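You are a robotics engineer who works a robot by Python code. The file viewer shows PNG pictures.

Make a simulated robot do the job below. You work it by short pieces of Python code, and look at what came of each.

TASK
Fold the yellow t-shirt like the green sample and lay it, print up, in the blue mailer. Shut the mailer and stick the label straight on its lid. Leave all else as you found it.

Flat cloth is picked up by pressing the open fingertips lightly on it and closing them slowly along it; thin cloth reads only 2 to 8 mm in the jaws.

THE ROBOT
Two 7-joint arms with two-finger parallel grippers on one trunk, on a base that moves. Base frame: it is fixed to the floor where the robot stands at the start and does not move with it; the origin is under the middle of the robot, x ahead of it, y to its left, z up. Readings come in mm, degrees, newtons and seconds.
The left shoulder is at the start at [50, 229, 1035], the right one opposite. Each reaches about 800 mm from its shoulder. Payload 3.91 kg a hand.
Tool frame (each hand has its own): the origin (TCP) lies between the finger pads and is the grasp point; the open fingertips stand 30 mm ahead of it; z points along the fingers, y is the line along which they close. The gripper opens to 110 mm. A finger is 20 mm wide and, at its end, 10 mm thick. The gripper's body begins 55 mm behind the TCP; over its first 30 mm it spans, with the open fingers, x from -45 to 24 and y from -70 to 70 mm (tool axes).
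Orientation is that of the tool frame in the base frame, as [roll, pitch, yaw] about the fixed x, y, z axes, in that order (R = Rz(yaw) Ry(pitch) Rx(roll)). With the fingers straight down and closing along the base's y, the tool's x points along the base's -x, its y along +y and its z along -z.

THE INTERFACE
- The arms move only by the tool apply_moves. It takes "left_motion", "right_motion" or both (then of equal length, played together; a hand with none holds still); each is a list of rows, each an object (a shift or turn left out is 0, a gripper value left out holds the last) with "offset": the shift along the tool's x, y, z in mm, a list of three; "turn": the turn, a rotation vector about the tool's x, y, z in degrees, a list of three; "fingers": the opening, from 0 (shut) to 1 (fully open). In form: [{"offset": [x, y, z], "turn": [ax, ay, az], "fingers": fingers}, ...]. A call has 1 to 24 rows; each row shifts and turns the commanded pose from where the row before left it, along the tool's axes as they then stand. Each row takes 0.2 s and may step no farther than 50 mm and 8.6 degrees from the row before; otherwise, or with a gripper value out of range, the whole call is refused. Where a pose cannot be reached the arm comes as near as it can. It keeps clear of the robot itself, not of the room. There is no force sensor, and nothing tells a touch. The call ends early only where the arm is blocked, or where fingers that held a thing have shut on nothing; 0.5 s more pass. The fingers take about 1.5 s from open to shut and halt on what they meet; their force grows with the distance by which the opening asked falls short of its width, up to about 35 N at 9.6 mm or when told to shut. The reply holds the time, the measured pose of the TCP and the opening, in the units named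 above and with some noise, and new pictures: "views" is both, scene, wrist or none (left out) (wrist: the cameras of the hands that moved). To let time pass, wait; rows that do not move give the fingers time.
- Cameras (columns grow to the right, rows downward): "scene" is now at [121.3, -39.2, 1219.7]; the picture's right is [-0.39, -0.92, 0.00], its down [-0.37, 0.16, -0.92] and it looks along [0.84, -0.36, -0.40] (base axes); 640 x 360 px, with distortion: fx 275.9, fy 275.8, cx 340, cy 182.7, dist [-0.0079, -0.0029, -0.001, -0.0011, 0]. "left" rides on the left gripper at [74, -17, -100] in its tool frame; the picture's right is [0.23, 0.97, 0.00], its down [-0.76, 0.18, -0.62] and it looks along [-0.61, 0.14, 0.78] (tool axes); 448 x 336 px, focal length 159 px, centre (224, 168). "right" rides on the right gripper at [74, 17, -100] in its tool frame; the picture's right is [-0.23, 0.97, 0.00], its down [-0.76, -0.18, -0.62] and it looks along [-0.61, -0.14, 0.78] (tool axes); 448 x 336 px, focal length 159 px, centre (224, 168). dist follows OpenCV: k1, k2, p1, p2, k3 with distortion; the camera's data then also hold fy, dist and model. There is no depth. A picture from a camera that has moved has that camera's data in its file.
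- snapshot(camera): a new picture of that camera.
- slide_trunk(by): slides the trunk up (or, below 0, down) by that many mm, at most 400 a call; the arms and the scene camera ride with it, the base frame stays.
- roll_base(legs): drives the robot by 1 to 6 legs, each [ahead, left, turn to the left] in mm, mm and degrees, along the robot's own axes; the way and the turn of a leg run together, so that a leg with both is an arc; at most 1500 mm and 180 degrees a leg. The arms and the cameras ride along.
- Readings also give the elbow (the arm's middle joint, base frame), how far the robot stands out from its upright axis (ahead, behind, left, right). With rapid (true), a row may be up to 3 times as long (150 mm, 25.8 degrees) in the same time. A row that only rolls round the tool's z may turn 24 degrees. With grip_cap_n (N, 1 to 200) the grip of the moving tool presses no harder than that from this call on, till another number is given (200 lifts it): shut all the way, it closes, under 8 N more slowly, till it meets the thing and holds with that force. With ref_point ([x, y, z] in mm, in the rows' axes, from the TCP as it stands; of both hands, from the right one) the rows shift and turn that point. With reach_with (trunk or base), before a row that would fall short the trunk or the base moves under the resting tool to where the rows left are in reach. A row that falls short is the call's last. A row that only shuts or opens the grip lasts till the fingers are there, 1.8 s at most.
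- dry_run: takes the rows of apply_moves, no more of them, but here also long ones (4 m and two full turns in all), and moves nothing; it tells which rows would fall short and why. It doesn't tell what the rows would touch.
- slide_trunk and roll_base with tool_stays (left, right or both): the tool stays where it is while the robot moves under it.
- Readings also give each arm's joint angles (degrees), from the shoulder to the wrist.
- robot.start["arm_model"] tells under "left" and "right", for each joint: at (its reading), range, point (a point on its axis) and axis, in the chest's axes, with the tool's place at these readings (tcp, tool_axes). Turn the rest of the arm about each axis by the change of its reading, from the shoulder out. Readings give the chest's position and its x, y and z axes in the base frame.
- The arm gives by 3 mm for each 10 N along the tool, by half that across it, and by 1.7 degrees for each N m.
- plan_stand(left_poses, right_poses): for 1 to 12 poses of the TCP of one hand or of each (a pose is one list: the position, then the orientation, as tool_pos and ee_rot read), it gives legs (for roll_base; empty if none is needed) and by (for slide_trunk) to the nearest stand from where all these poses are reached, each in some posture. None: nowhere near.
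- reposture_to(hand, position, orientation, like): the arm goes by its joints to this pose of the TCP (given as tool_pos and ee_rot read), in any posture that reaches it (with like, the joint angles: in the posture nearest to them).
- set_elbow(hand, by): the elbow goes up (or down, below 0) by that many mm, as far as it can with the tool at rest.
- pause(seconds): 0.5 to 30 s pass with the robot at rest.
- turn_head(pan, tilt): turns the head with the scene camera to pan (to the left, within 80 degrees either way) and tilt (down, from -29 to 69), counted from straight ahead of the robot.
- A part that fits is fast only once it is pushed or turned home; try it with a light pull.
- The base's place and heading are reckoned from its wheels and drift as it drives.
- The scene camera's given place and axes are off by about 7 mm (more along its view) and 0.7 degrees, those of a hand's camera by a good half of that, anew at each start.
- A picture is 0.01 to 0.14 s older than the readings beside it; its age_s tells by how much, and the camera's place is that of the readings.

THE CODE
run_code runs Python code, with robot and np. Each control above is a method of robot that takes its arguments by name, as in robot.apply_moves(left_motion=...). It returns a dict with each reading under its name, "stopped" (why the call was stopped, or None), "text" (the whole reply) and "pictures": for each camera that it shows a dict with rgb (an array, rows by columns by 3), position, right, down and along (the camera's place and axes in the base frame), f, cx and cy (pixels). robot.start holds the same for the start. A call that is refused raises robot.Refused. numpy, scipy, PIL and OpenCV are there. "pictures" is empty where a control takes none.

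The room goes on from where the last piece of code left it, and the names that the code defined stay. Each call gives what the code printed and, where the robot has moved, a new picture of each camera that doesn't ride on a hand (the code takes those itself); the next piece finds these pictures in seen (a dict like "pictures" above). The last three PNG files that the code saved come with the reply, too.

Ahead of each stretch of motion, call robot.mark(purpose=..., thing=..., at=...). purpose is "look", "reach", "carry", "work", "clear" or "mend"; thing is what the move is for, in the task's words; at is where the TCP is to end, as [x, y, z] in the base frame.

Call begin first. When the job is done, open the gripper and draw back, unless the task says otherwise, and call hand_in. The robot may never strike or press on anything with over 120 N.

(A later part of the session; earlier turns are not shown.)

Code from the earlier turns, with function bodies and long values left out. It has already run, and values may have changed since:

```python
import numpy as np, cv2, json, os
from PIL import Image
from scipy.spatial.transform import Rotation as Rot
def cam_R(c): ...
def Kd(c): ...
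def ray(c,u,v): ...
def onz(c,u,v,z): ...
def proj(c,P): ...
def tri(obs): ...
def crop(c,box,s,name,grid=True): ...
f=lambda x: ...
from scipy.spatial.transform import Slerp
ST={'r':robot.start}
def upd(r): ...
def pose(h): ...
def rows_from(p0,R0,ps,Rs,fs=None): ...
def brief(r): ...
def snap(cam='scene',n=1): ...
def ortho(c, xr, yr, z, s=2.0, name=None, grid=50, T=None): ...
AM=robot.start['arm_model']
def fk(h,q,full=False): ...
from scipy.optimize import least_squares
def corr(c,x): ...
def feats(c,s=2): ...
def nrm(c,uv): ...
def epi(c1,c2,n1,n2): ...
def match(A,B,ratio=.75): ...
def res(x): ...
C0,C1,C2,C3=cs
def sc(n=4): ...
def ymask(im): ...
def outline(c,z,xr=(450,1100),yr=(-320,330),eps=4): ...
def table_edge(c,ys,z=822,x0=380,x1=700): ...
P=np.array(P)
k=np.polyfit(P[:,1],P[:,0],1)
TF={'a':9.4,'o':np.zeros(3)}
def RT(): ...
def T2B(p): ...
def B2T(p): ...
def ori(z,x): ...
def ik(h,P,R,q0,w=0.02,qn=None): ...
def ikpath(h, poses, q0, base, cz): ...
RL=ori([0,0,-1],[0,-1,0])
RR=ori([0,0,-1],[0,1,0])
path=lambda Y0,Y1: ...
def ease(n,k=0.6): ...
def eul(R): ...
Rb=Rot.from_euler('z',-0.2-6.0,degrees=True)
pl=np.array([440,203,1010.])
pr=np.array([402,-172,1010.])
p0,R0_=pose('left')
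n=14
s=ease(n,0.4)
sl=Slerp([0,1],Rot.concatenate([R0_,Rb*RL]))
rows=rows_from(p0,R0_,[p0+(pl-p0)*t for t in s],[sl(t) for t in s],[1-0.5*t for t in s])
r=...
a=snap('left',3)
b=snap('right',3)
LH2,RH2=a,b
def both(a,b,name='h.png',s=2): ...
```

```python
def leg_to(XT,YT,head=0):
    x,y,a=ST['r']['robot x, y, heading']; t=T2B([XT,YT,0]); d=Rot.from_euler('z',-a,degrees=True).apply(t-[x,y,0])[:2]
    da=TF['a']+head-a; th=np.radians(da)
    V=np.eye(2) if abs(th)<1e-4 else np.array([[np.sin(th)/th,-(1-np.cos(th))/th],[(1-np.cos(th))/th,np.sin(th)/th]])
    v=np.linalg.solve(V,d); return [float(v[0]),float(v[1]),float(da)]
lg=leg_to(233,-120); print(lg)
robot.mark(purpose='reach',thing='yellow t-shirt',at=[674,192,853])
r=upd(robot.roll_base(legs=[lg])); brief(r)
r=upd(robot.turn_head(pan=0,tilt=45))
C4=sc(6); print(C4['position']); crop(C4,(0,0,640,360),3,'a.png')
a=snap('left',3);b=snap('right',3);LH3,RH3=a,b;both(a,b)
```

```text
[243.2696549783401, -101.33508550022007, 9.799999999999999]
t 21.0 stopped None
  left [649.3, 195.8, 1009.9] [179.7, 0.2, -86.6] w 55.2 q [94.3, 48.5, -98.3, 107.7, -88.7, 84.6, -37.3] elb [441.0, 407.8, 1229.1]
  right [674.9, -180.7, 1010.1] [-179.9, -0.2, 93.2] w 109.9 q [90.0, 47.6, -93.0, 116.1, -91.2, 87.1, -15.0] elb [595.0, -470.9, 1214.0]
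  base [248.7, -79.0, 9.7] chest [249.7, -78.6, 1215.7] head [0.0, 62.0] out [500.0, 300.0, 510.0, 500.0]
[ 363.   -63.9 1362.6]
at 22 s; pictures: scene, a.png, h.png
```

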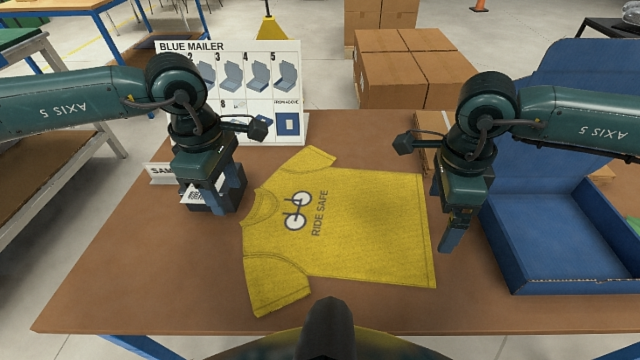

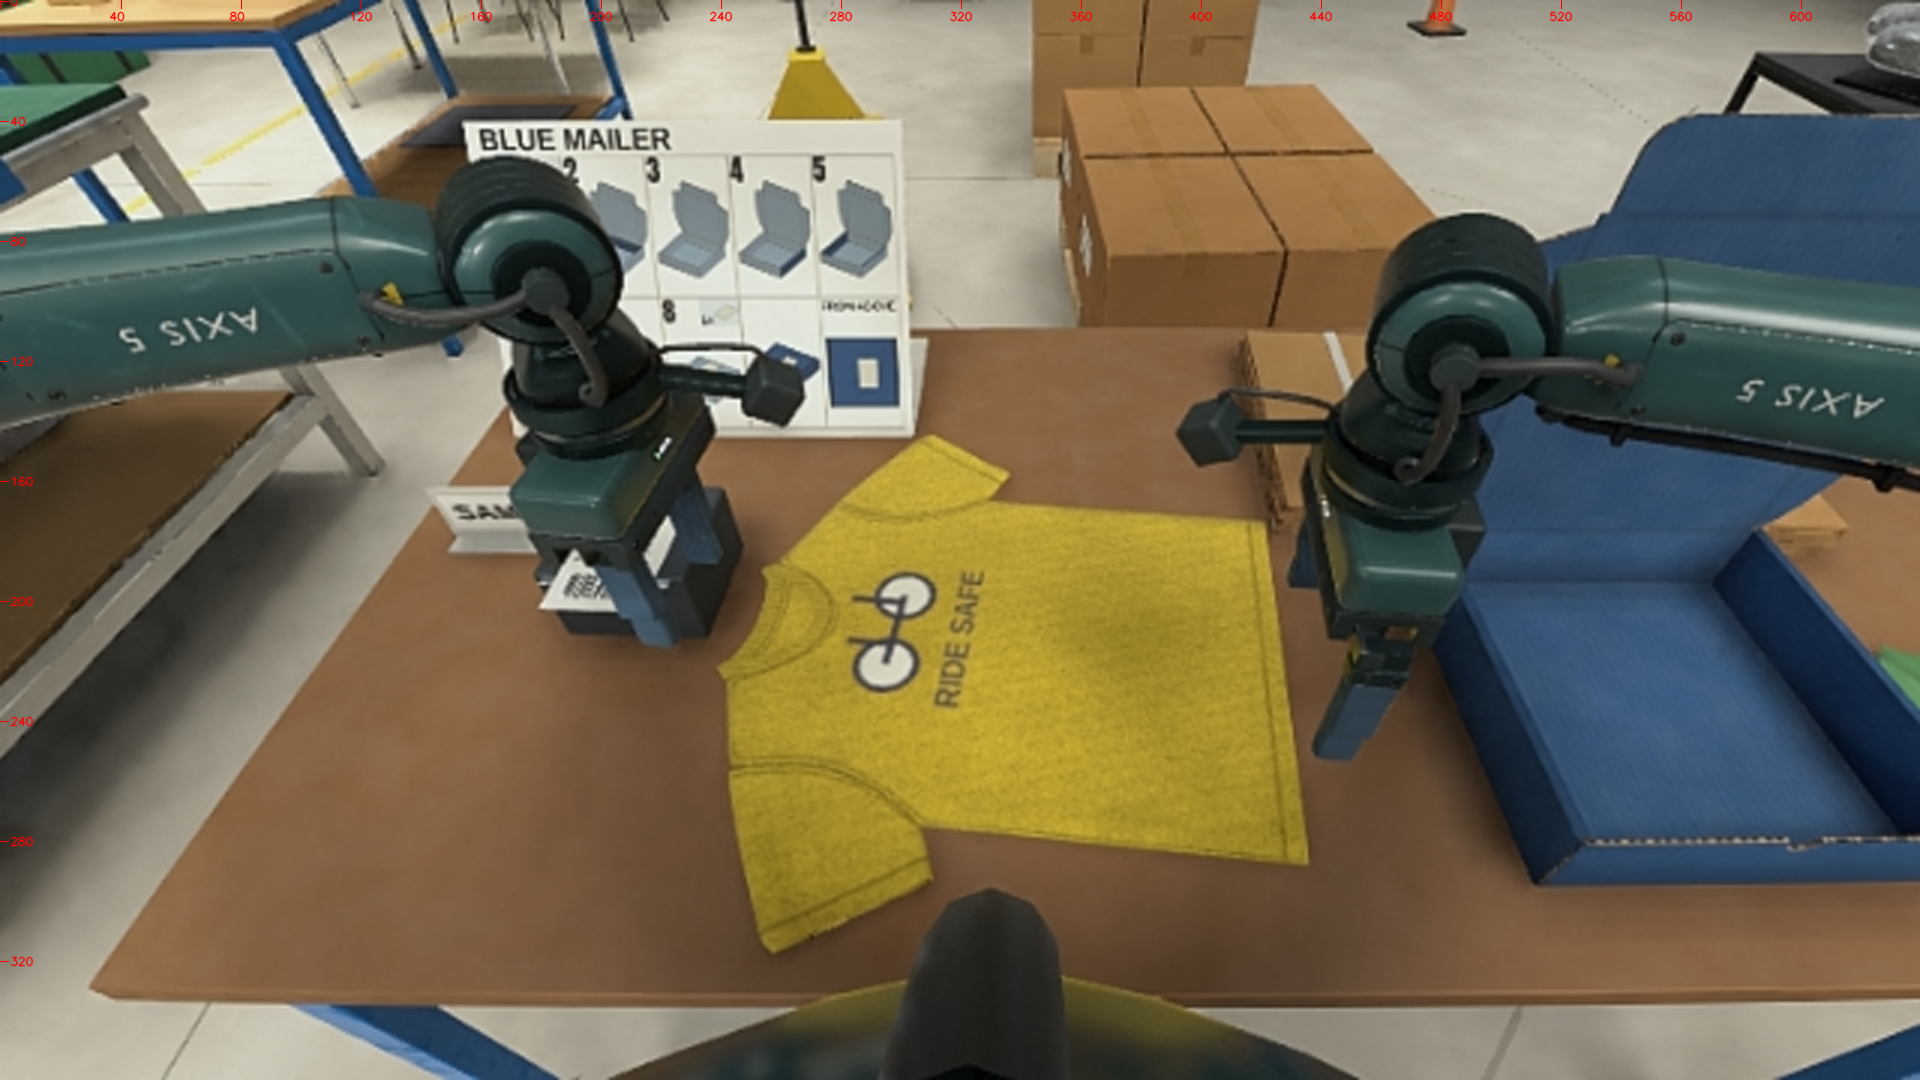

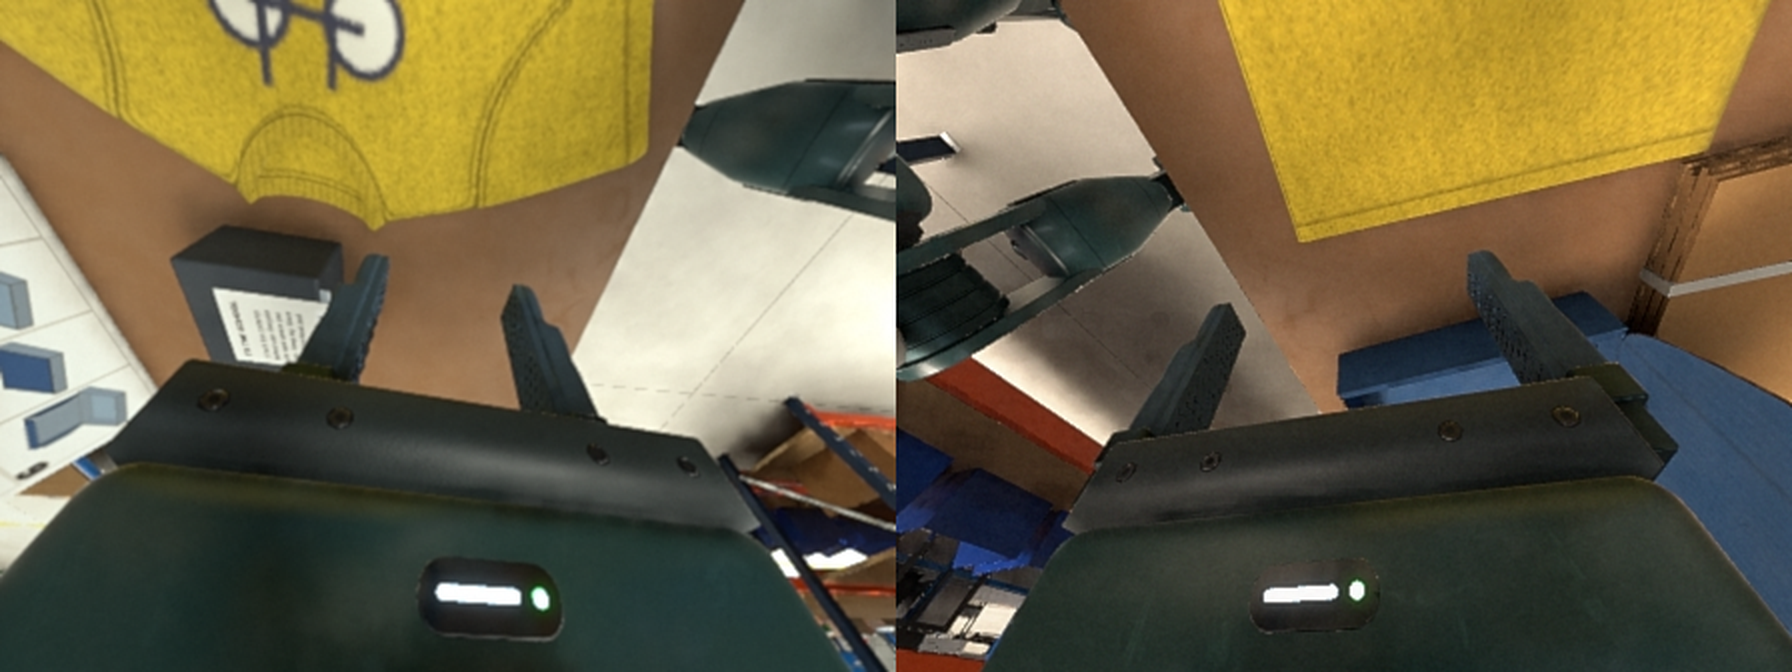

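```python
def top(c,xr,yr,z,s=2.0,name=None,grid=50): return ortho(c,xr,yr,z,s,name,grid,T=T2B)
def outl(c,z,xr=(450,1100),yr=(-450,250),eps=3):
    raw=top(c,xr,yr,z,1.0,None,0); m=ymask(raw); m=cv2.morphologyEx(m,cv2.MORPH_CLOSE,np.ones((5,5)))
    cn=max(cv2.findContours(m,cv2.RETR_EXTERNAL,cv2.CHAIN_APPROX_NONE)[0],key=cv2.contourArea)
    ap=cv2.approxPolyDP(cn,eps,True)[:,0]; return np.c_[xr[1]-ap[:,1],yr[1]-ap[:,0]].tolist()
for c in (C3,C4,LH3,RH3): print(outl(c,824))
top(C4,(480,1080),(-500,250),824,2,'a.png')
top(LH3,(480,950),(-100,250),824,2,'t1.png');top(RH3,(480,950),(-500,-150),824,2,'t2.png')
Image.fromarray(np.hstack([np.array(Image.open('t1.png')),np.array(Image.open('t2.png'))])).save('b.png');os.remove('t1.png');os.remove('t2.png')
g=lambda x:(x+.5)/2-.5
print('collar near',*(lambda t:(B2T(t[0]),t[1]))(tri([(C4,f(717),f(669)),(LH3,g(377),g(231))])))
print('hem near',*(lambda t:(B2T(t[0]),t[1]))(tri([(C4,f(1309),f(865)),(RH3,g(1298-896),g(242))])))
print('collar near hands',tri([(LH2,g(146),g(206)),(LH3,g(377),g(231))]))
print('hem near hands',tri([(RH2,g(1633-896),g(149)),(RH3,g(1298-896),g(242))]))
```

```text
[[1034, -11], [954, 46], [862, 94], [844, 110], [819, 102], [789, 101], [760, 108], [740, 121], [733, 121], [717, 111], [613, 81], [532, 44], [521, 31], [564, -58], [576, -62], [595, -55], [603, -57], [578, -309], [597, -316], [908, -348], [935, -98], [946, -93], [971, -106], [986, -103], [999, -80], [1027, -49]]
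[[1039, -18], [1027, -5], [953, 48], [868, 92], [848, 110], [815, 101], [788, 102], [759, 109], [740, 122], [719, 110], [625, 84], [533, 43], [525, 36], [524, 28], [566, -58], [573, -63], [600, -54], [606, -56], [580, -310], [593, -315], [907, -349], [912, -341], [938, -95], [945, -92], [971, -106], [983, -104], [1039, -30]]
[[977, 24], [932, 57], [852, 99], [843, 112], [826, 104], [790, 102], [759, 109], [739, 123], [719, 112], [604, 78], [535, 47], [522, 35], [559, -45], [716, -26], [715, 1], [725, 13], [736, 17], [758, 12], [760, 20], [766, 20], [764, 0], [773, -14], [764, -20], [783, -17], [775, -16], [774, -11], [786, -9], [803, 9], [805, 18], [810, 17], [811, 9], [829, 3], [837, -11], [964, 5]]
[[916, -350], [926, -269], [602, -154], [585, -303], [587, -314]]
collar near [732.1 119.5 832. ] [0.8, 0.8]
hem near [ 581.9 -314.2  819.2] [0.4, 0.4]
collar near hands (array([703.3, 246.6, 818.1]), [0.1, 0.1])
hem near hands (array([ 627.2, -212.3,  824.4]), [1.0, 1.0])
at 22 s; pictures: a.png, b.png
```

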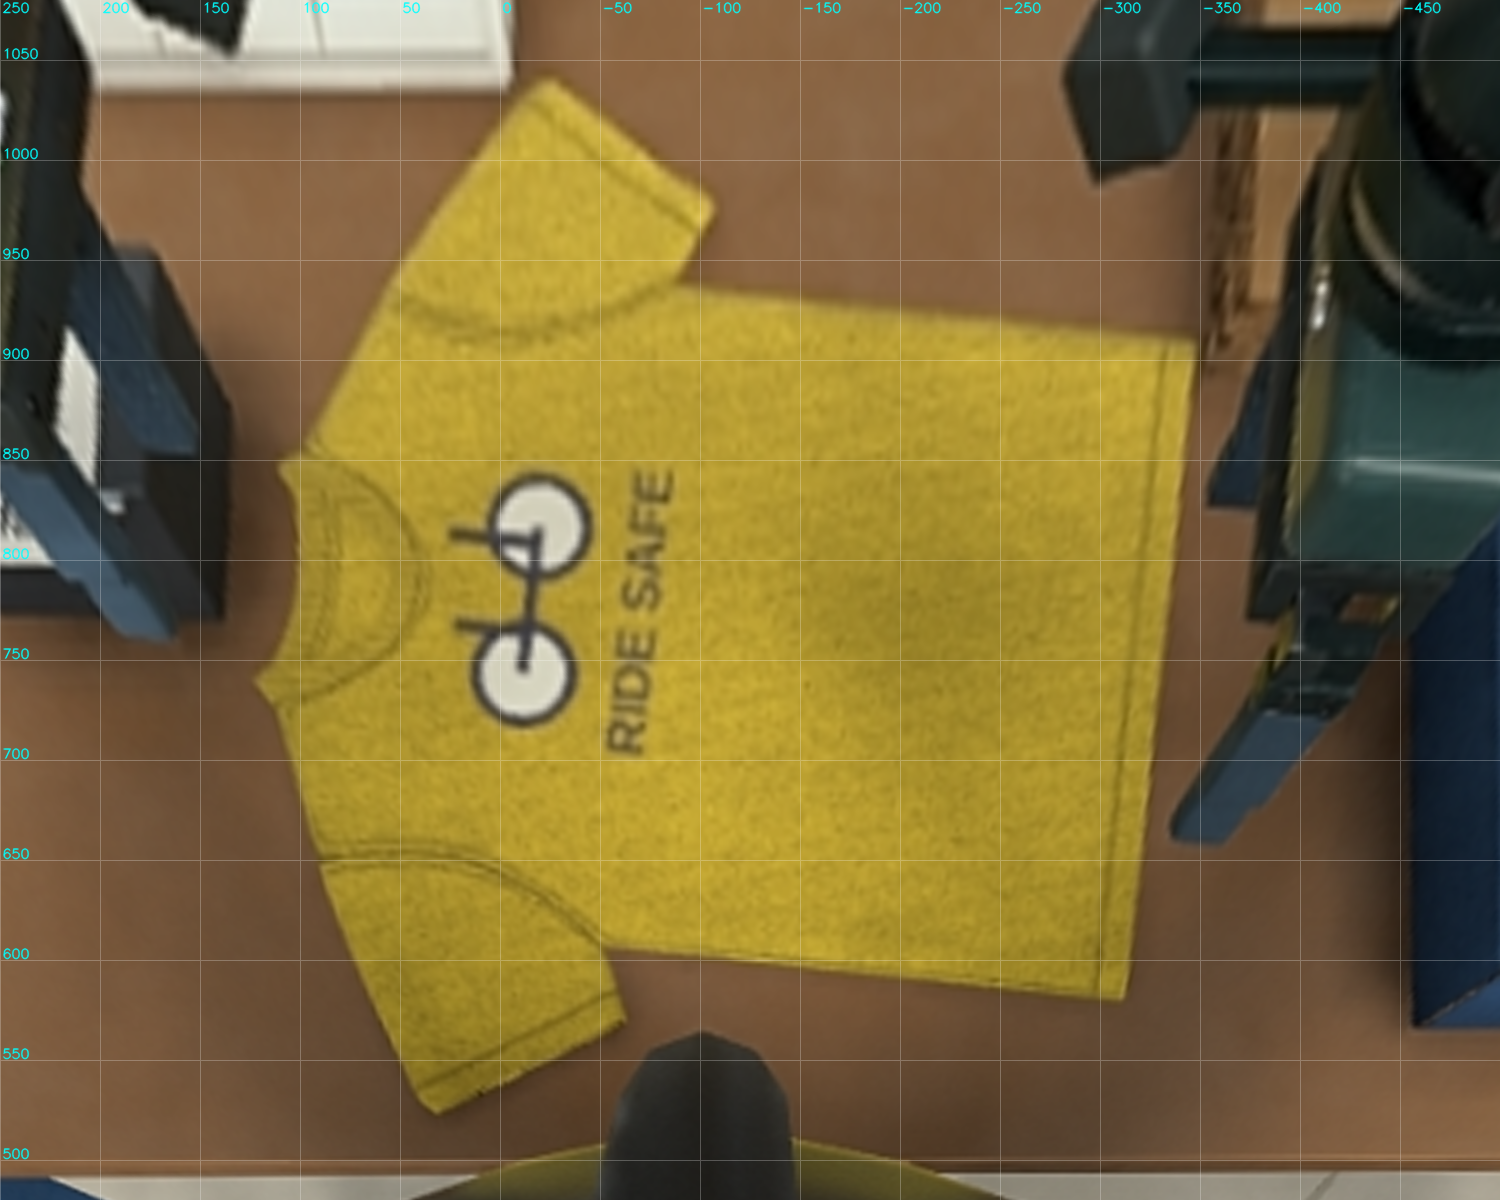

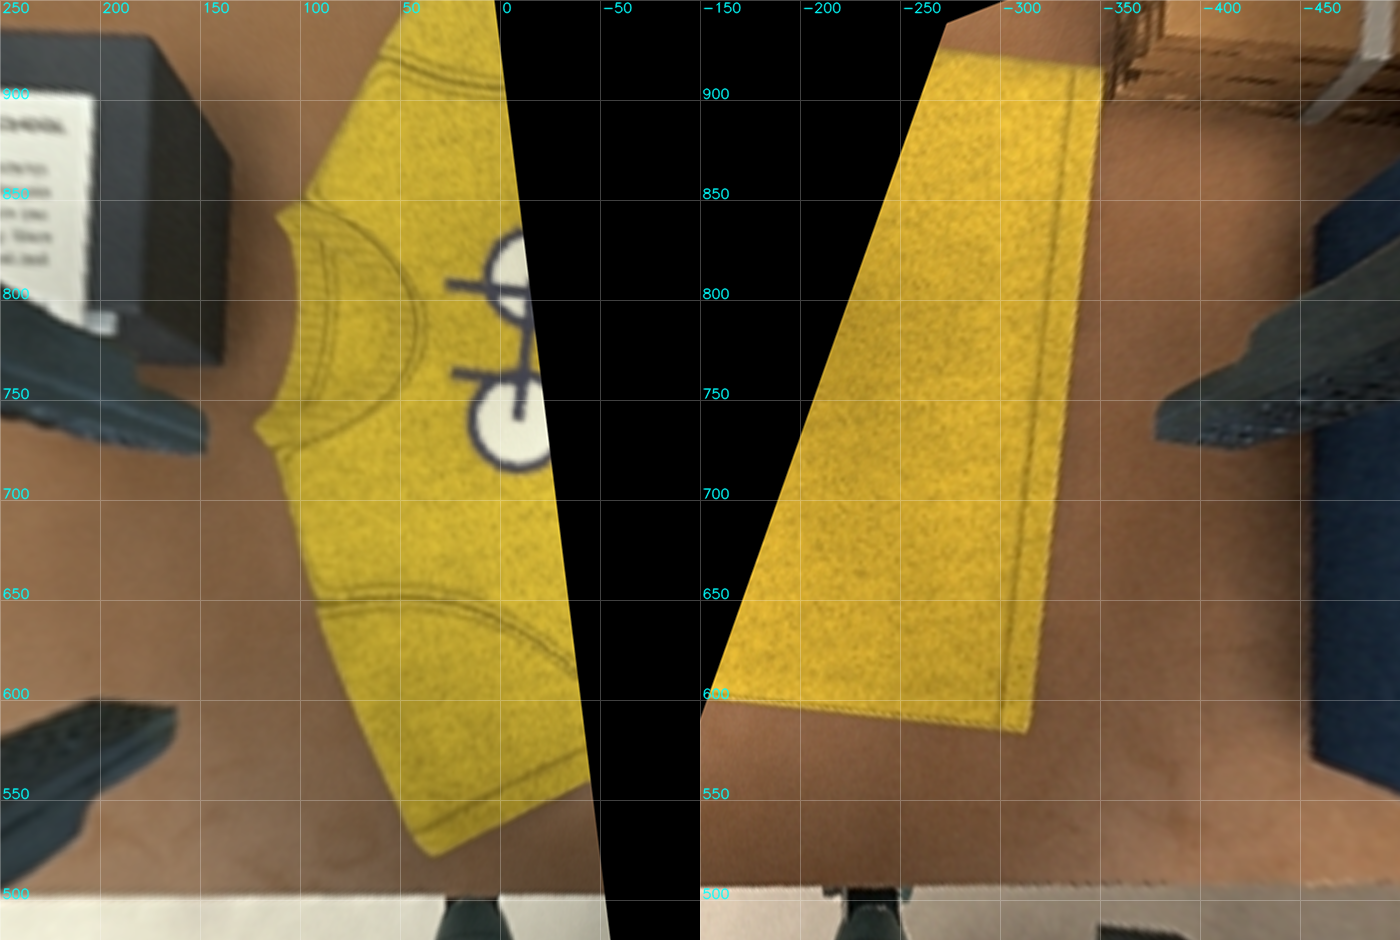

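```python
from scipy.interpolate import PchipInterpolator
def poseT(h):
    p,R=pose(h); return B2T(p),RT().inv()*R
def Rz(a): return Rot.from_euler('z',a,degrees=True)
def Ry(a): return Rot.from_euler('y',a,degrees=True)
def Rx(a): return Rot.from_euler('x',a,degrees=True)
def sample(h,wps,ts,start=None):
    # wps: list of (pos,R,width_mm or None) in T; ts: path parameter in [0,len(wps)]
    p0,R0=start or poseT(h); w0=ST['r'][h+'_width']
    P=[p0];Rs=[R0];W=[w0];anyw=False
    for w in wps:
        P.append(np.array(w[0],float) if w[0] is not None else P[-1]); Rs.append(w[1] if len(w)>1 and w[1] is not None else Rs[-1])
        if len(w)>2 and w[2] is not None: W.append(w[2]);anyw=True
        else: W.append(W[-1])
    k=np.arange(len(P)); ip=PchipInterpolator(k,np.array(P)); sl=Slerp(k,Rot.concatenate(Rs))
    return ip(ts),sl(np.clip(ts,0,k[-1])),(np.interp(ts,k,W) if anyw else None)
def build(L=None,R=None,v=35,w=7.0,k=0.5,n=None):
    H={h:x for h,x in(('left',L),('right',R)) if x}
    m=len(next(iter(H.values()))); assert all(len(x)==m for x in H.values())
    ts=np.linspace(0,m,m*40+1); c=np.zeros(len(ts)-1)
    for h,x in H.items():
        P,Q,_=sample(h,x,ts)
        c=np.maximum(c,np.maximum(np.linalg.norm(np.diff(P,axis=0),axis=1)/v,np.degrees((Q[:-1].inv()*Q[1:]).magnitude())/w))
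    c=np.r_[0,np.cumsum(c+1e-4)]
    N=max(n or 1,int(np.ceil(c[-1]*(1+k*0.571))))
    tt=np.interp(ease(N,k)*c[-1],c,ts); out={}
    for h,x in H.items():
        P,Q,W=sample(h,x,tt); p0,R0=pose(h)
        out[h+'_motion']=rows_from(p0,R0,[T2B(p) for p in P],[RT()*q for q in Q],None if W is None else W/110)
        ST['goal_'+h]=(P[-1],Q[-1])
    return out
def show():
    r=ST['r']; print('t',r['time'],'stopped',r['stopped'],'chestz',r['chest position'][2])
    for h in('left','right'):
        p,R=poseT(h); M=R.as_matrix(); g=ST.get('goal_'+h)
        print(' ',h,p,'z',np.round(M[:,2],2).tolist(),'x',np.round(M[:,0],2).tolist(),'w',r[h+'_width'],'q',np.round(r[h+'_joint angles']).astype(int).tolist(),'elb',np.round(B2T(r[h+'_elbow'])),('err',p-g[0],round(np.degrees((g[1].inv()*R).magnitude()),1)) if g else '')
def run(mv,**kw):
    N=len(next(iter(mv.values()))); parts=int(np.ceil(N/24)); sz=int(np.ceil(N/parts))
    for i in range(0,N,sz):
        r=upd(robot.apply_moves(**{k:x[i:i+sz] for k,x in mv.items()},**kw))
        if r['stopped']: print('STOP',r['text'][:400]); break
    print(N,'rows'); show(); return r
def dry(mv):
    N=len(next(iter(mv.values()))); m2={}
    for k,x in mv.items():
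        if N>24:
            g=int(np.ceil(N/24)); y=[]
            for i in range(0,N,g):
                p=np.zeros(3);R=Rot.identity()
                for row in x[i:i+g]: p=p+R.apply(row['offset']);R=R*Rot.from_rotvec(row['turn'],degrees=True)
                y.append({'offset':p.tolist(),'turn':R.as_rotvec(degrees=True).tolist()})
            m2[k]=y
        else: m2[k]=x
    print(N,'rows:',robot.dry_run(**m2)['text'])
def mark(purpose,thing,atT): robot.mark(purpose=purpose,thing=thing,at=[float(x) for x in T2B(atT)])
def hands(n=2,name='h.png',s=2):
    a=snap('left',n);b=snap('right',n);both(a,b,name,s);return a,b
RLs=Rz(-6.2)*RL;RRs=Rz(-6.2)*RR
PL=np.array([697.5,83,0]);PR=np.array([660.5,-303,0]);Z=np.array([0,0,1.])
mark('reach','yellow t-shirt',PL+852*Z)
mv=build([(PL+930*Z,RLs,56),(PL+860*Z,RLs,56)],[(PR+930*Z,RRs,56),(PR+860*Z,RRs,56)],v=30)
run(mv); a,b=hands()
```

```text
7 rows
t 23.9 stopped None chestz 1215.4
  left [697.9  82.4 859.6] z [0.0, -0.0, -1.0] x [-0.11, -0.99, 0.0] w 55.2 q [78, 42, -104, 94, -101, 69, -41] elb [ 521.  300. 1160.] ('err', array([ 0.4, -0.6, -0.4]), np.float64(0.2))
  right [ 660.6 -303.1  859.5] z [-0.0, 0.0, -1.0] x [0.11, 0.99, 0.0] w 55.4 q [74, 43, -100, 102, -106, 72, -22] elb [ 513. -546. 1146.] ('err', array([ 0.1, -0.1, -0.5]), np.float64(0.3))
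at 24 s; pictures: scene, h.png
```

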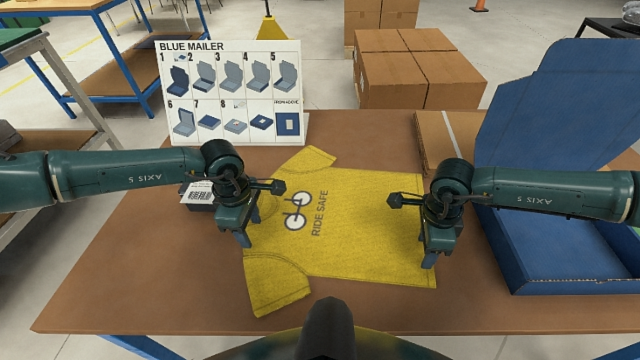

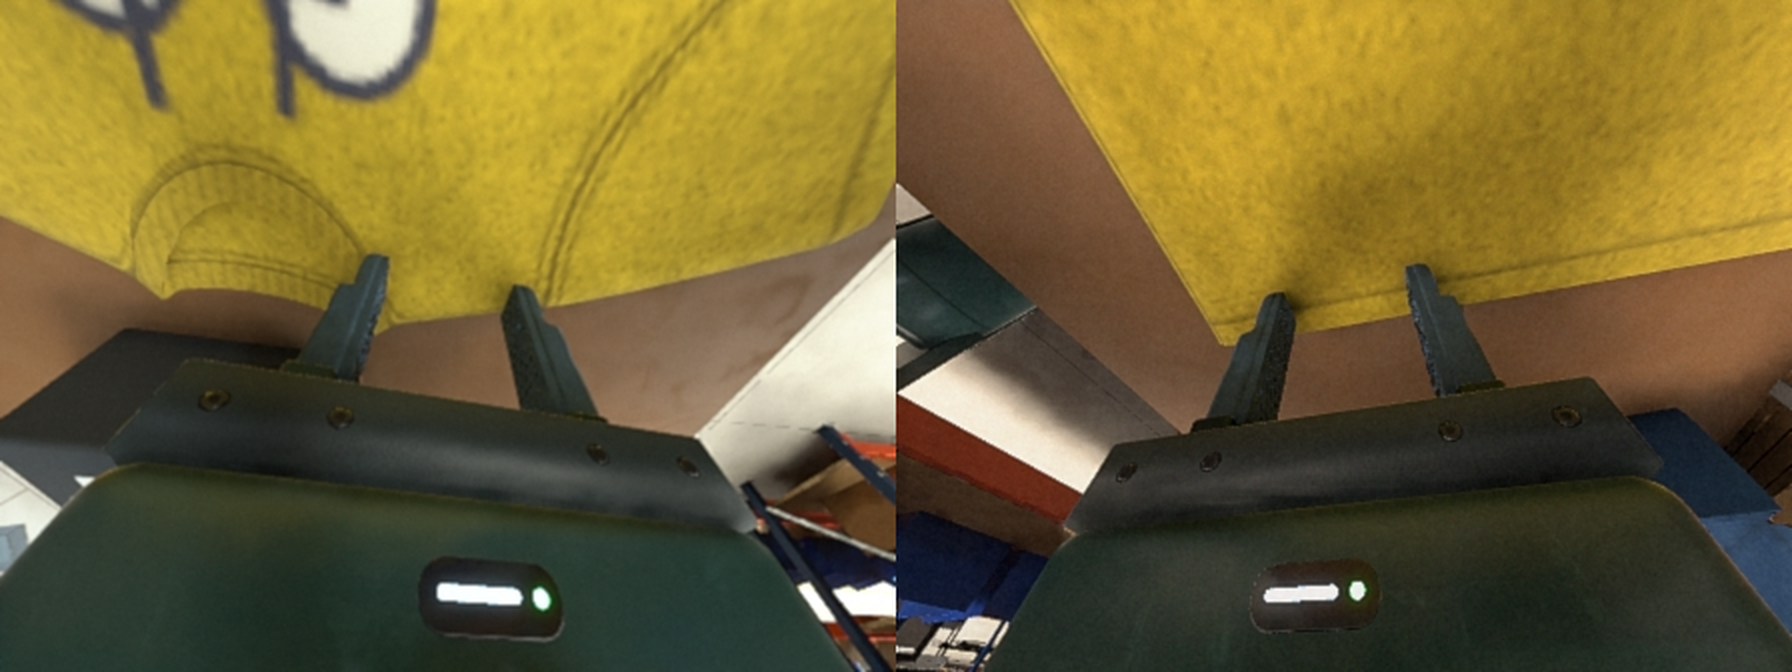

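```python
LH4,RH4=a,b
def zscan(c1,c2,xr,yr,zs,s=1.5,sh=6):
    out=[]
    for z in zs:
        A=cv2.cvtColor(top(c1,xr,yr,z,s,None,0),cv2.COLOR_RGB2GRAY).astype(np.float32)
        B=cv2.cvtColor(top(c2,xr,yr,z,s,None,0),cv2.COLOR_RGB2GRAY).astype(np.float32)
        hp=lambda I:cv2.GaussianBlur(I,(0,0),1.5)-cv2.GaussianBlur(I,(0,0),6)
        A=hp(A);B=hp(B);m=cv2.matchTemplate(A,B[sh:-sh,sh:-sh],cv2.TM_CCOEFF_NORMED)
        i=np.unravel_index(m.argmax(),m.shape); out.append((z,round(float(m[sh,sh]),2),round(float(m.max()),2),(int(i[0])-sh,int(i[1])-sh)))
    return out
for o_ in zscan(LH3,LH4,(600,830),(0,75),range(812,834,2)): print(o_)
print()
for o_ in zscan(RH3,RH4,(570,800),(-305,-225),range(812,834,2)): print(o_)
print(B2T(tri([(RH4,g(1225-896),g(346)),(RH3,g(1298-896),g(242))])[0]))
print(B2T(tri([(LH4,g(165),g(298)),(LH3,g(247),g(205))])[0]))
```

```text
(812, 0.81, 0.81, (1, 0))
(814, 0.85, 0.85, (0, 0))
(816, 0.89, 0.91, (-1, 0))
(818, 0.92, 0.95, (-1, 0))
(820, 0.93, 0.97, (-1, 0))
(822, 0.92, 0.96, (-1, 0))
(824, 0.87, 0.91, (-1, -1))
(826, 0.8, 0.85, (-2, -1))
(828, 0.71, 0.8, (-3, -1))
(830, 0.61, 0.77, (-4, -1))
(832, 0.53, 0.75, (-4, -1))

(812, -0.02, 0.22, (-6, -6))
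(814, 0.02, 0.25, (-6, -6))
(816, 0.07, 0.27, (-4, -5))
(818, 0.13, 0.3, (-3, -5))
(820, 0.19, 0.35, (-1, -5))
(822, 0.23, 0.39, (0, -4))
(824, 0.24, 0.43, (1, -4))
(826, 0.21, 0.44, (1, -4))
(828, 0.18, 0.41, (2, -4))
(830, 0.15, 0.35, (2, -3))
(832, 0.12, 0.29, (3, -3))
[ 584.4 -315.5  823.5]
[853.4 120.4 808. ]
at 24 s; pictures: none, as the robot has not moved
```

```python
mv=build([(PL+849.5*Z,RLs)],[(PR+851.5*Z,RRs)],v=4,k=0)
run(mv); a,b=hands()
```

```text
3 rows
t 24.9 stopped None chestz 1214.7
  left [696.8  83.2 849.9] z [0.0, -0.0, -1.0] x [-0.11, -0.99, 0.0] w 55.2 q [78, 41, -106, 93, -101, 67, -41] elb [ 524.  299. 1159.] ('err', array([-0.7,  0.2,  0.4]), np.float64(0.2))
  right [ 661.  -302.4  855.8] z [0.0, -0.01, -1.0] x [0.11, 0.99, -0.01] w 55.4 q [75, 43, -102, 102, -106, 71, -21] elb [ 516. -544. 1148.] ('err', array([0.5, 0.6, 4.3]), np.float64(0.4))
at 25 s; pictures: scene, h.png
```

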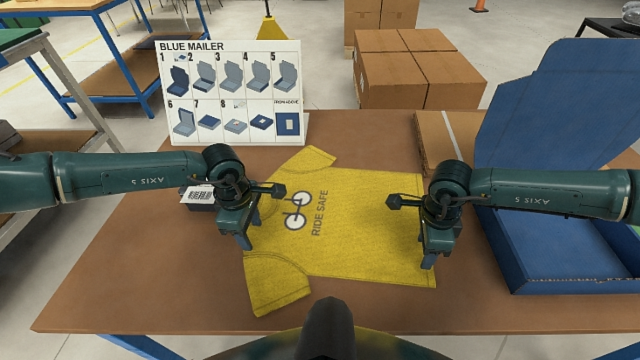

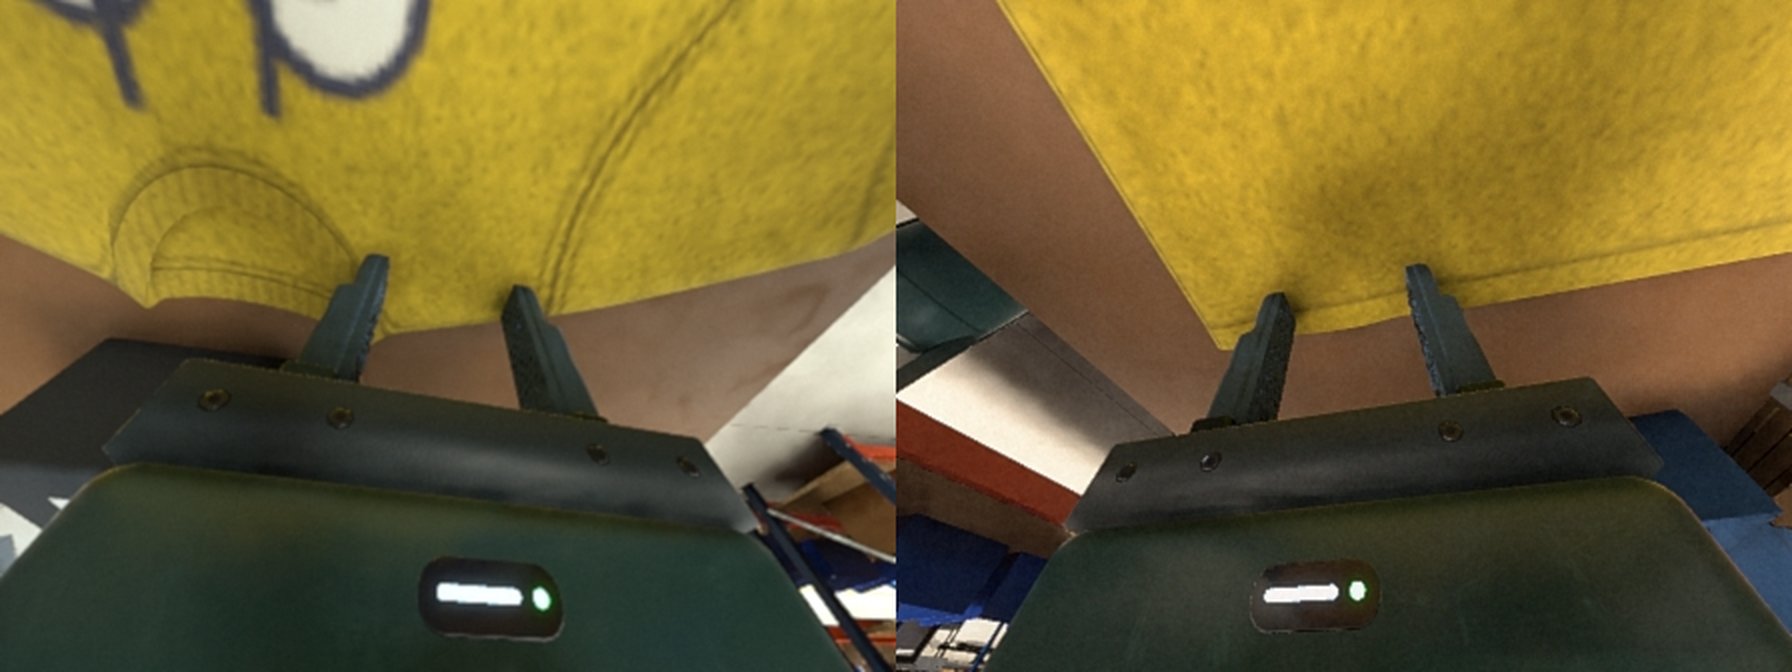

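```python
r=upd(robot.apply_moves(left_motion=[{'offset':[0,0,2.5]}],right_motion=[{'offset':[0,0,-1.5]}])); show()
```

```text
t 26.2 stopped None chestz 1214.6
  left [696.9  83.4 848. ] z [0.0, -0.0, -1.0] x [-0.11, -0.99, 0.0] w 55.2 q [78, 41, -106, 93, -101, 67, -41] elb [ 523.  298. 1158.] ('err', array([-0.6,  0.4, -1.5]), np.float64(0.3))
  right [ 661.  -302.4  855.9] z [0.0, -0.01, -1.0] x [0.11, 0.99, -0.01] w 55.4 q [75, 43, -102, 102, -106, 71, -21] elb [ 517. -544. 1148.] ('err', array([0.5, 0.6, 4.4]), np.float64(0.3))
at 26 s; pictures: scene
```

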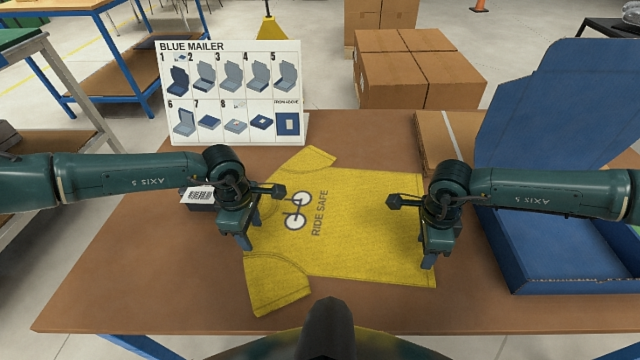

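```python
mark('work','yellow t-shirt',PL+848*Z)
fs=np.linspace(0.5,0,13)[1:]
Lr=[{'offset':[0,0,1.5]}]+[{'fingers':float(x)} for x in fs]+[{'fingers':0.0}]
Rr=[{'offset':[0,0,0]}]+[{'fingers':float(x)} for x in fs]+[{'fingers':0.0}]
r=upd(robot.apply_moves(left_motion=Lr,right_motion=Rr)); show(); a,b=hands()
c=sc(3); crop(c,(180,130,500,340),5,'a.png')
```

```text
t 48.5 stopped None chestz 1214.6
  left [697.4  82.9 848. ] z [0.0, -0.0, -1.0] x [-0.11, -0.99, 0.0] w 3.9 q [78, 41, -106, 92, -101, 67, -41] elb [ 524.  298. 1158.] ('err', array([-0.1, -0.1, -1.5]), np.float64(0.2))
  right [ 661.2 -302.2  856.1] z [0.0, 0.0, -1.0] x [0.11, 0.99, 0.0] w 3.5 q [75, 43, -102, 102, -106, 71, -21] elb [ 515. -544. 1148.] ('err', array([0.7, 0.8, 4.6]), np.float64(0.3))
at 49 s; pictures: scene, h.png, a.png
```

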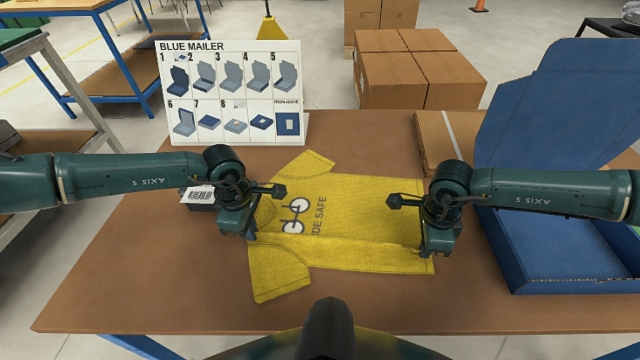

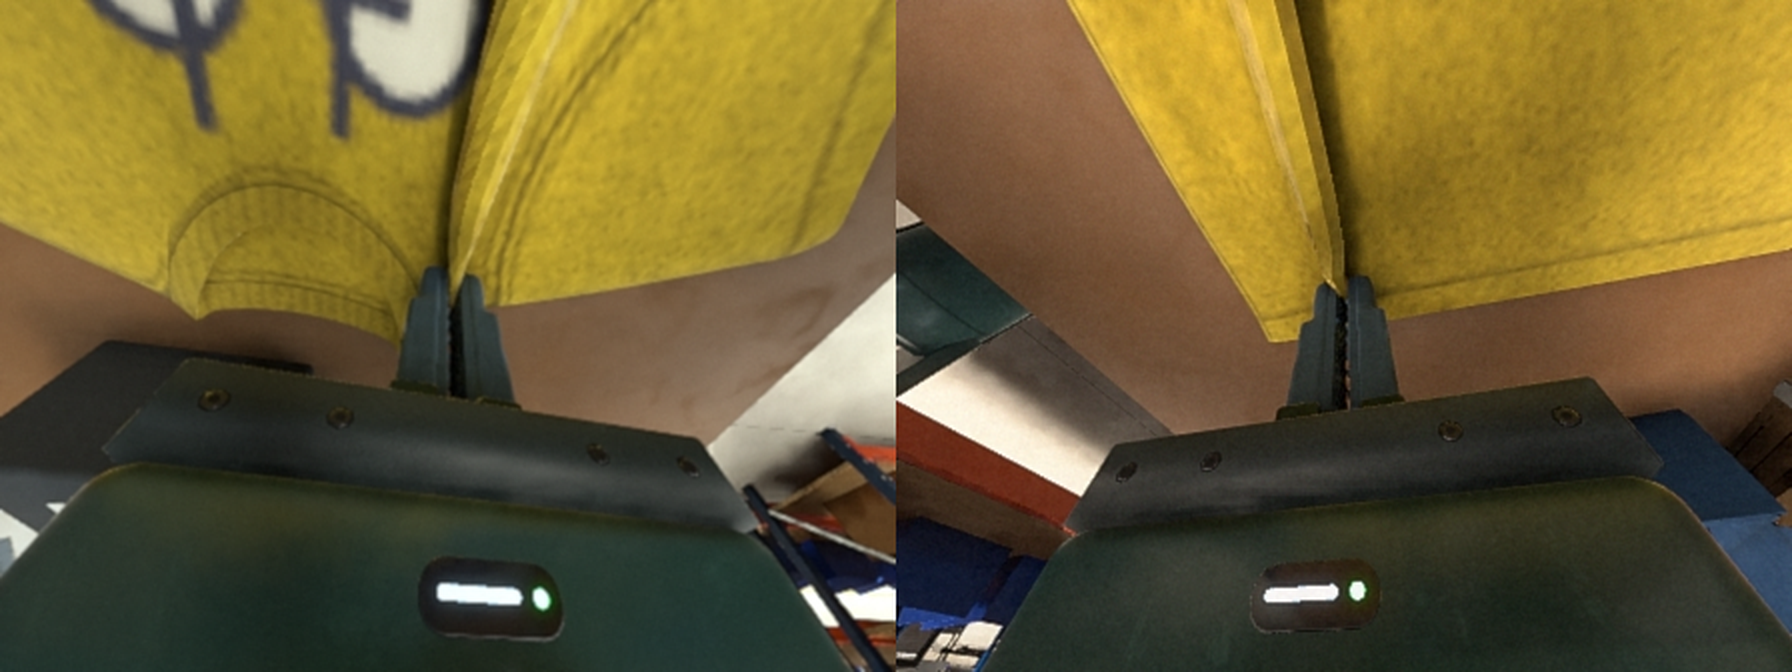

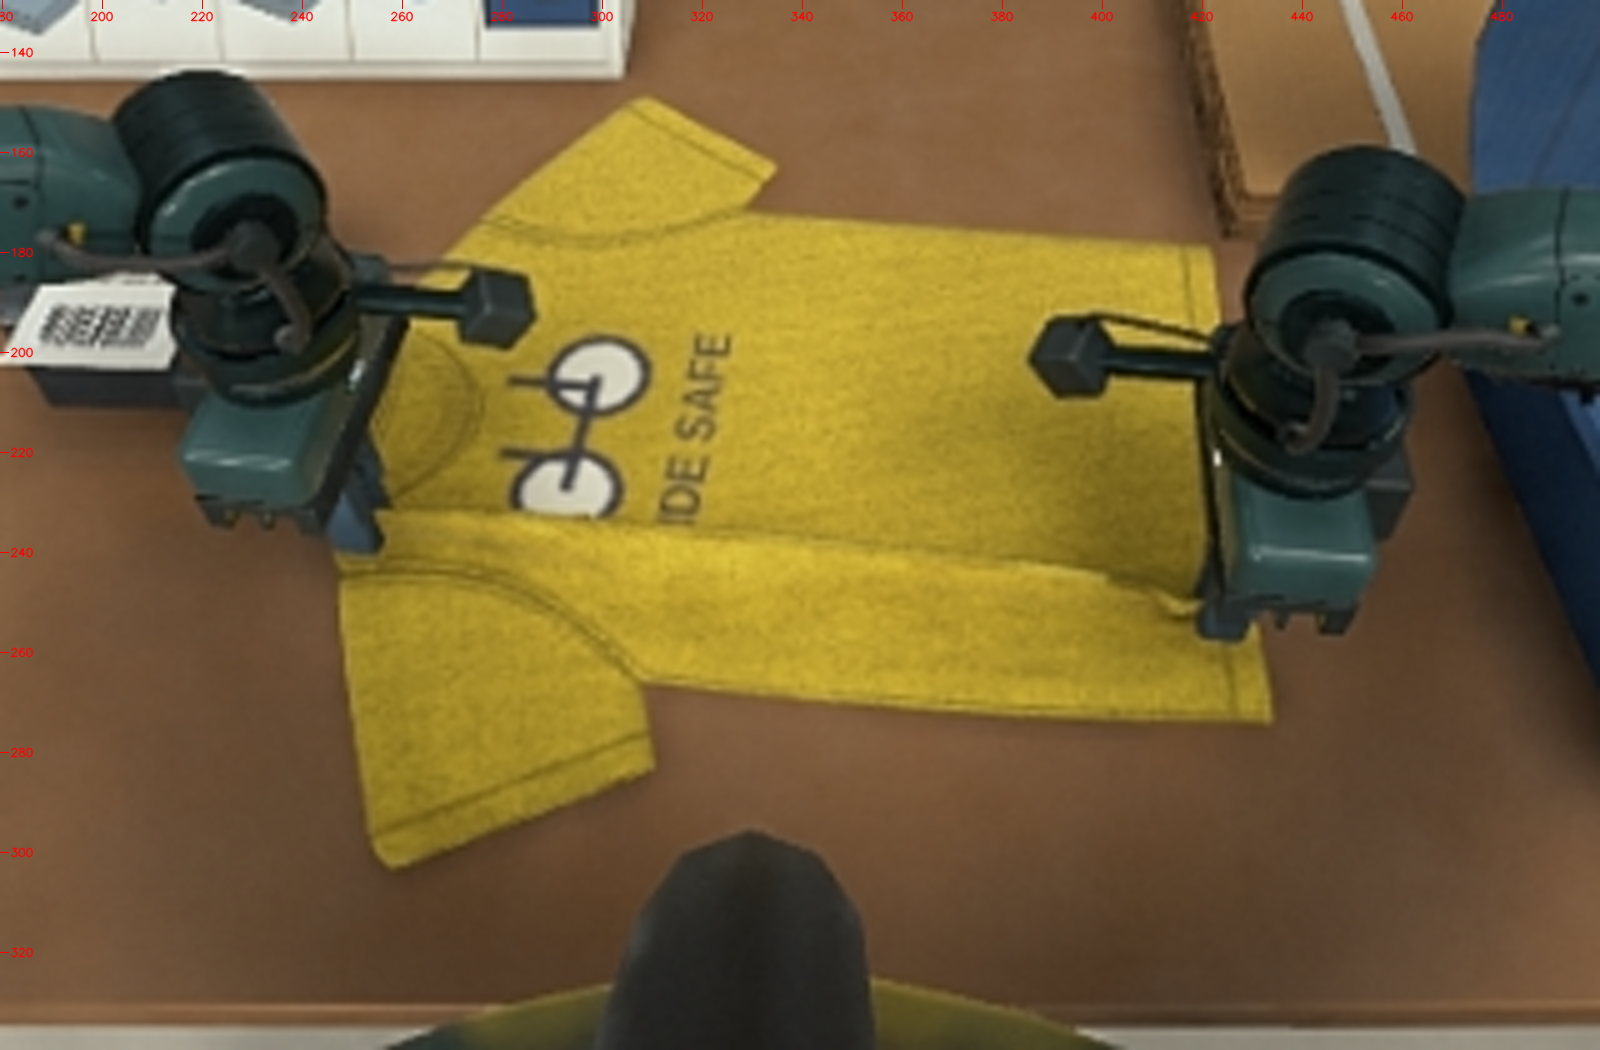

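```python
CMD={}
_pose=pose
def pose(h):
    return CMD[h] if h in CMD else _pose(h)
def measT(h):
    p,R=_pose(h); return B2T(p),RT().inv()*R
def setcmd(h,pT,RT_): CMD[h]=(T2B(pT),RT()*RT_)
def show():
    r=ST['r']; print('t',r['time'],'stopped',r['stopped'],'chestz',r['chest position'][2])
    for h in('left','right'):
        p,R=measT(h); M=R.as_matrix(); g=poseT(h)
        print(' ',h,p,'z',np.round(M[:,2],2).tolist(),'x',np.round(M[:,0],2).tolist(),'w',r[h+'_width'],'q',np.round(r[h+'_joint angles']).astype(int).tolist(),'elb',np.round(B2T(r[h+'_elbow'])),'err',p-g[0],round(float(np.degrees((g[1].inv()*R).magnitude())),1))
def run(mv,quiet=False,**kw):
    N=len(next(iter(mv.values()))); parts=int(np.ceil(N/24)); sz=int(np.ceil(N/parts))
    for i in range(0,N,sz):
        part={k:x[i:i+sz] for k,x in mv.items()}
        st={k:pose(k[:-7]) for k in part}
        r=upd(robot.apply_moves(**part,**kw))
        for k,x in part.items():
            p,R=st[k]
            for row in x: p=p+R.apply(row.get('offset',[0,0,0]));R=R*Rot.from_rotvec(row.get('turn',[0,0,0]),degrees=True)
            CMD[k[:-7]]=(p,R)
        extra=[l for l in r['text'].split('\n') if not any(l.startswith(s) for s in('time','left_','right_','trunk travel','robot x','stands out','chest','head pan'))]
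        if extra: print('TEXT',extra)
        if r['stopped']:
            print('STOP',r['stopped']); CMD.clear(); break
    if not quiet: print(N,'rows'); show()
    return r
setcmd('left',[697.5,83,845.5],RLs); setcmd('right',[660.5,-302.6,853],RRs)
Lw=[([697.5,83,900],RLs),([680,76,1040],Rz(-3)*RL),([615,67,1175],RL),([530,64,1212],RL)]
Rw=[([660.5,-302.6,908],RRs),([660,-310,1047],Rz(-3)*RR),([615,-319,1180],RR),([530,-322,1217],RR)]
mv=build(Lw,Rw,v=28,k=0.7); dry(mv)
```

```text
23 rows: every row is in reach
at 49 s; pictures: scene
```

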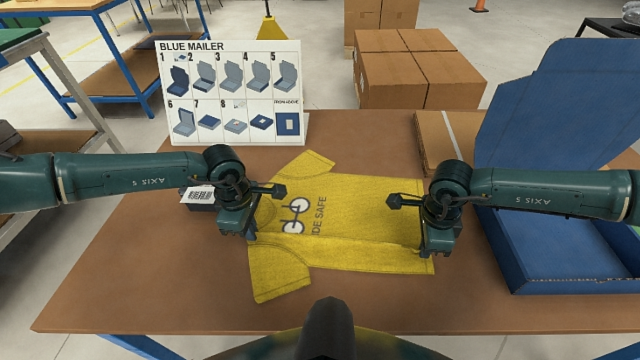

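```python
mark('work','yellow t-shirt',[530,64,1212])
run(mv); a,b=hands(); c=sc(2); crop(c,(0,0,640,360),2.5,'a.png')
```

```text
TEXT ["left joints allow a turn about the tool's z of: [160.0, -210.0]", "right joints allow a turn about the tool's z of: [200.0, -160.0]"]
23 rows
t 53.5 stopped None chestz 1215.8
  left [ 529.7   64.2 1212.2] z [-0.0, -0.0, -1.0] x [0.0, -1.0, 0.0] w 3.9 q [119, 52, -81, 126, -56, 104, -10] elb [ 461.  344. 1317.] err [-0.3  0.2  0.2] 0.1
  right [ 528.3 -320.7 1216.8] z [-0.0, -0.0, -1.0] x [0.01, 1.0, -0.0] w 3.5 q [118, 56, -79, 126, -56, 107, -12] elb [ 450. -593. 1309.] err [-1.7  1.3 -0.2] 0.3
at 54 s; pictures: scene, h.png, a.png
```

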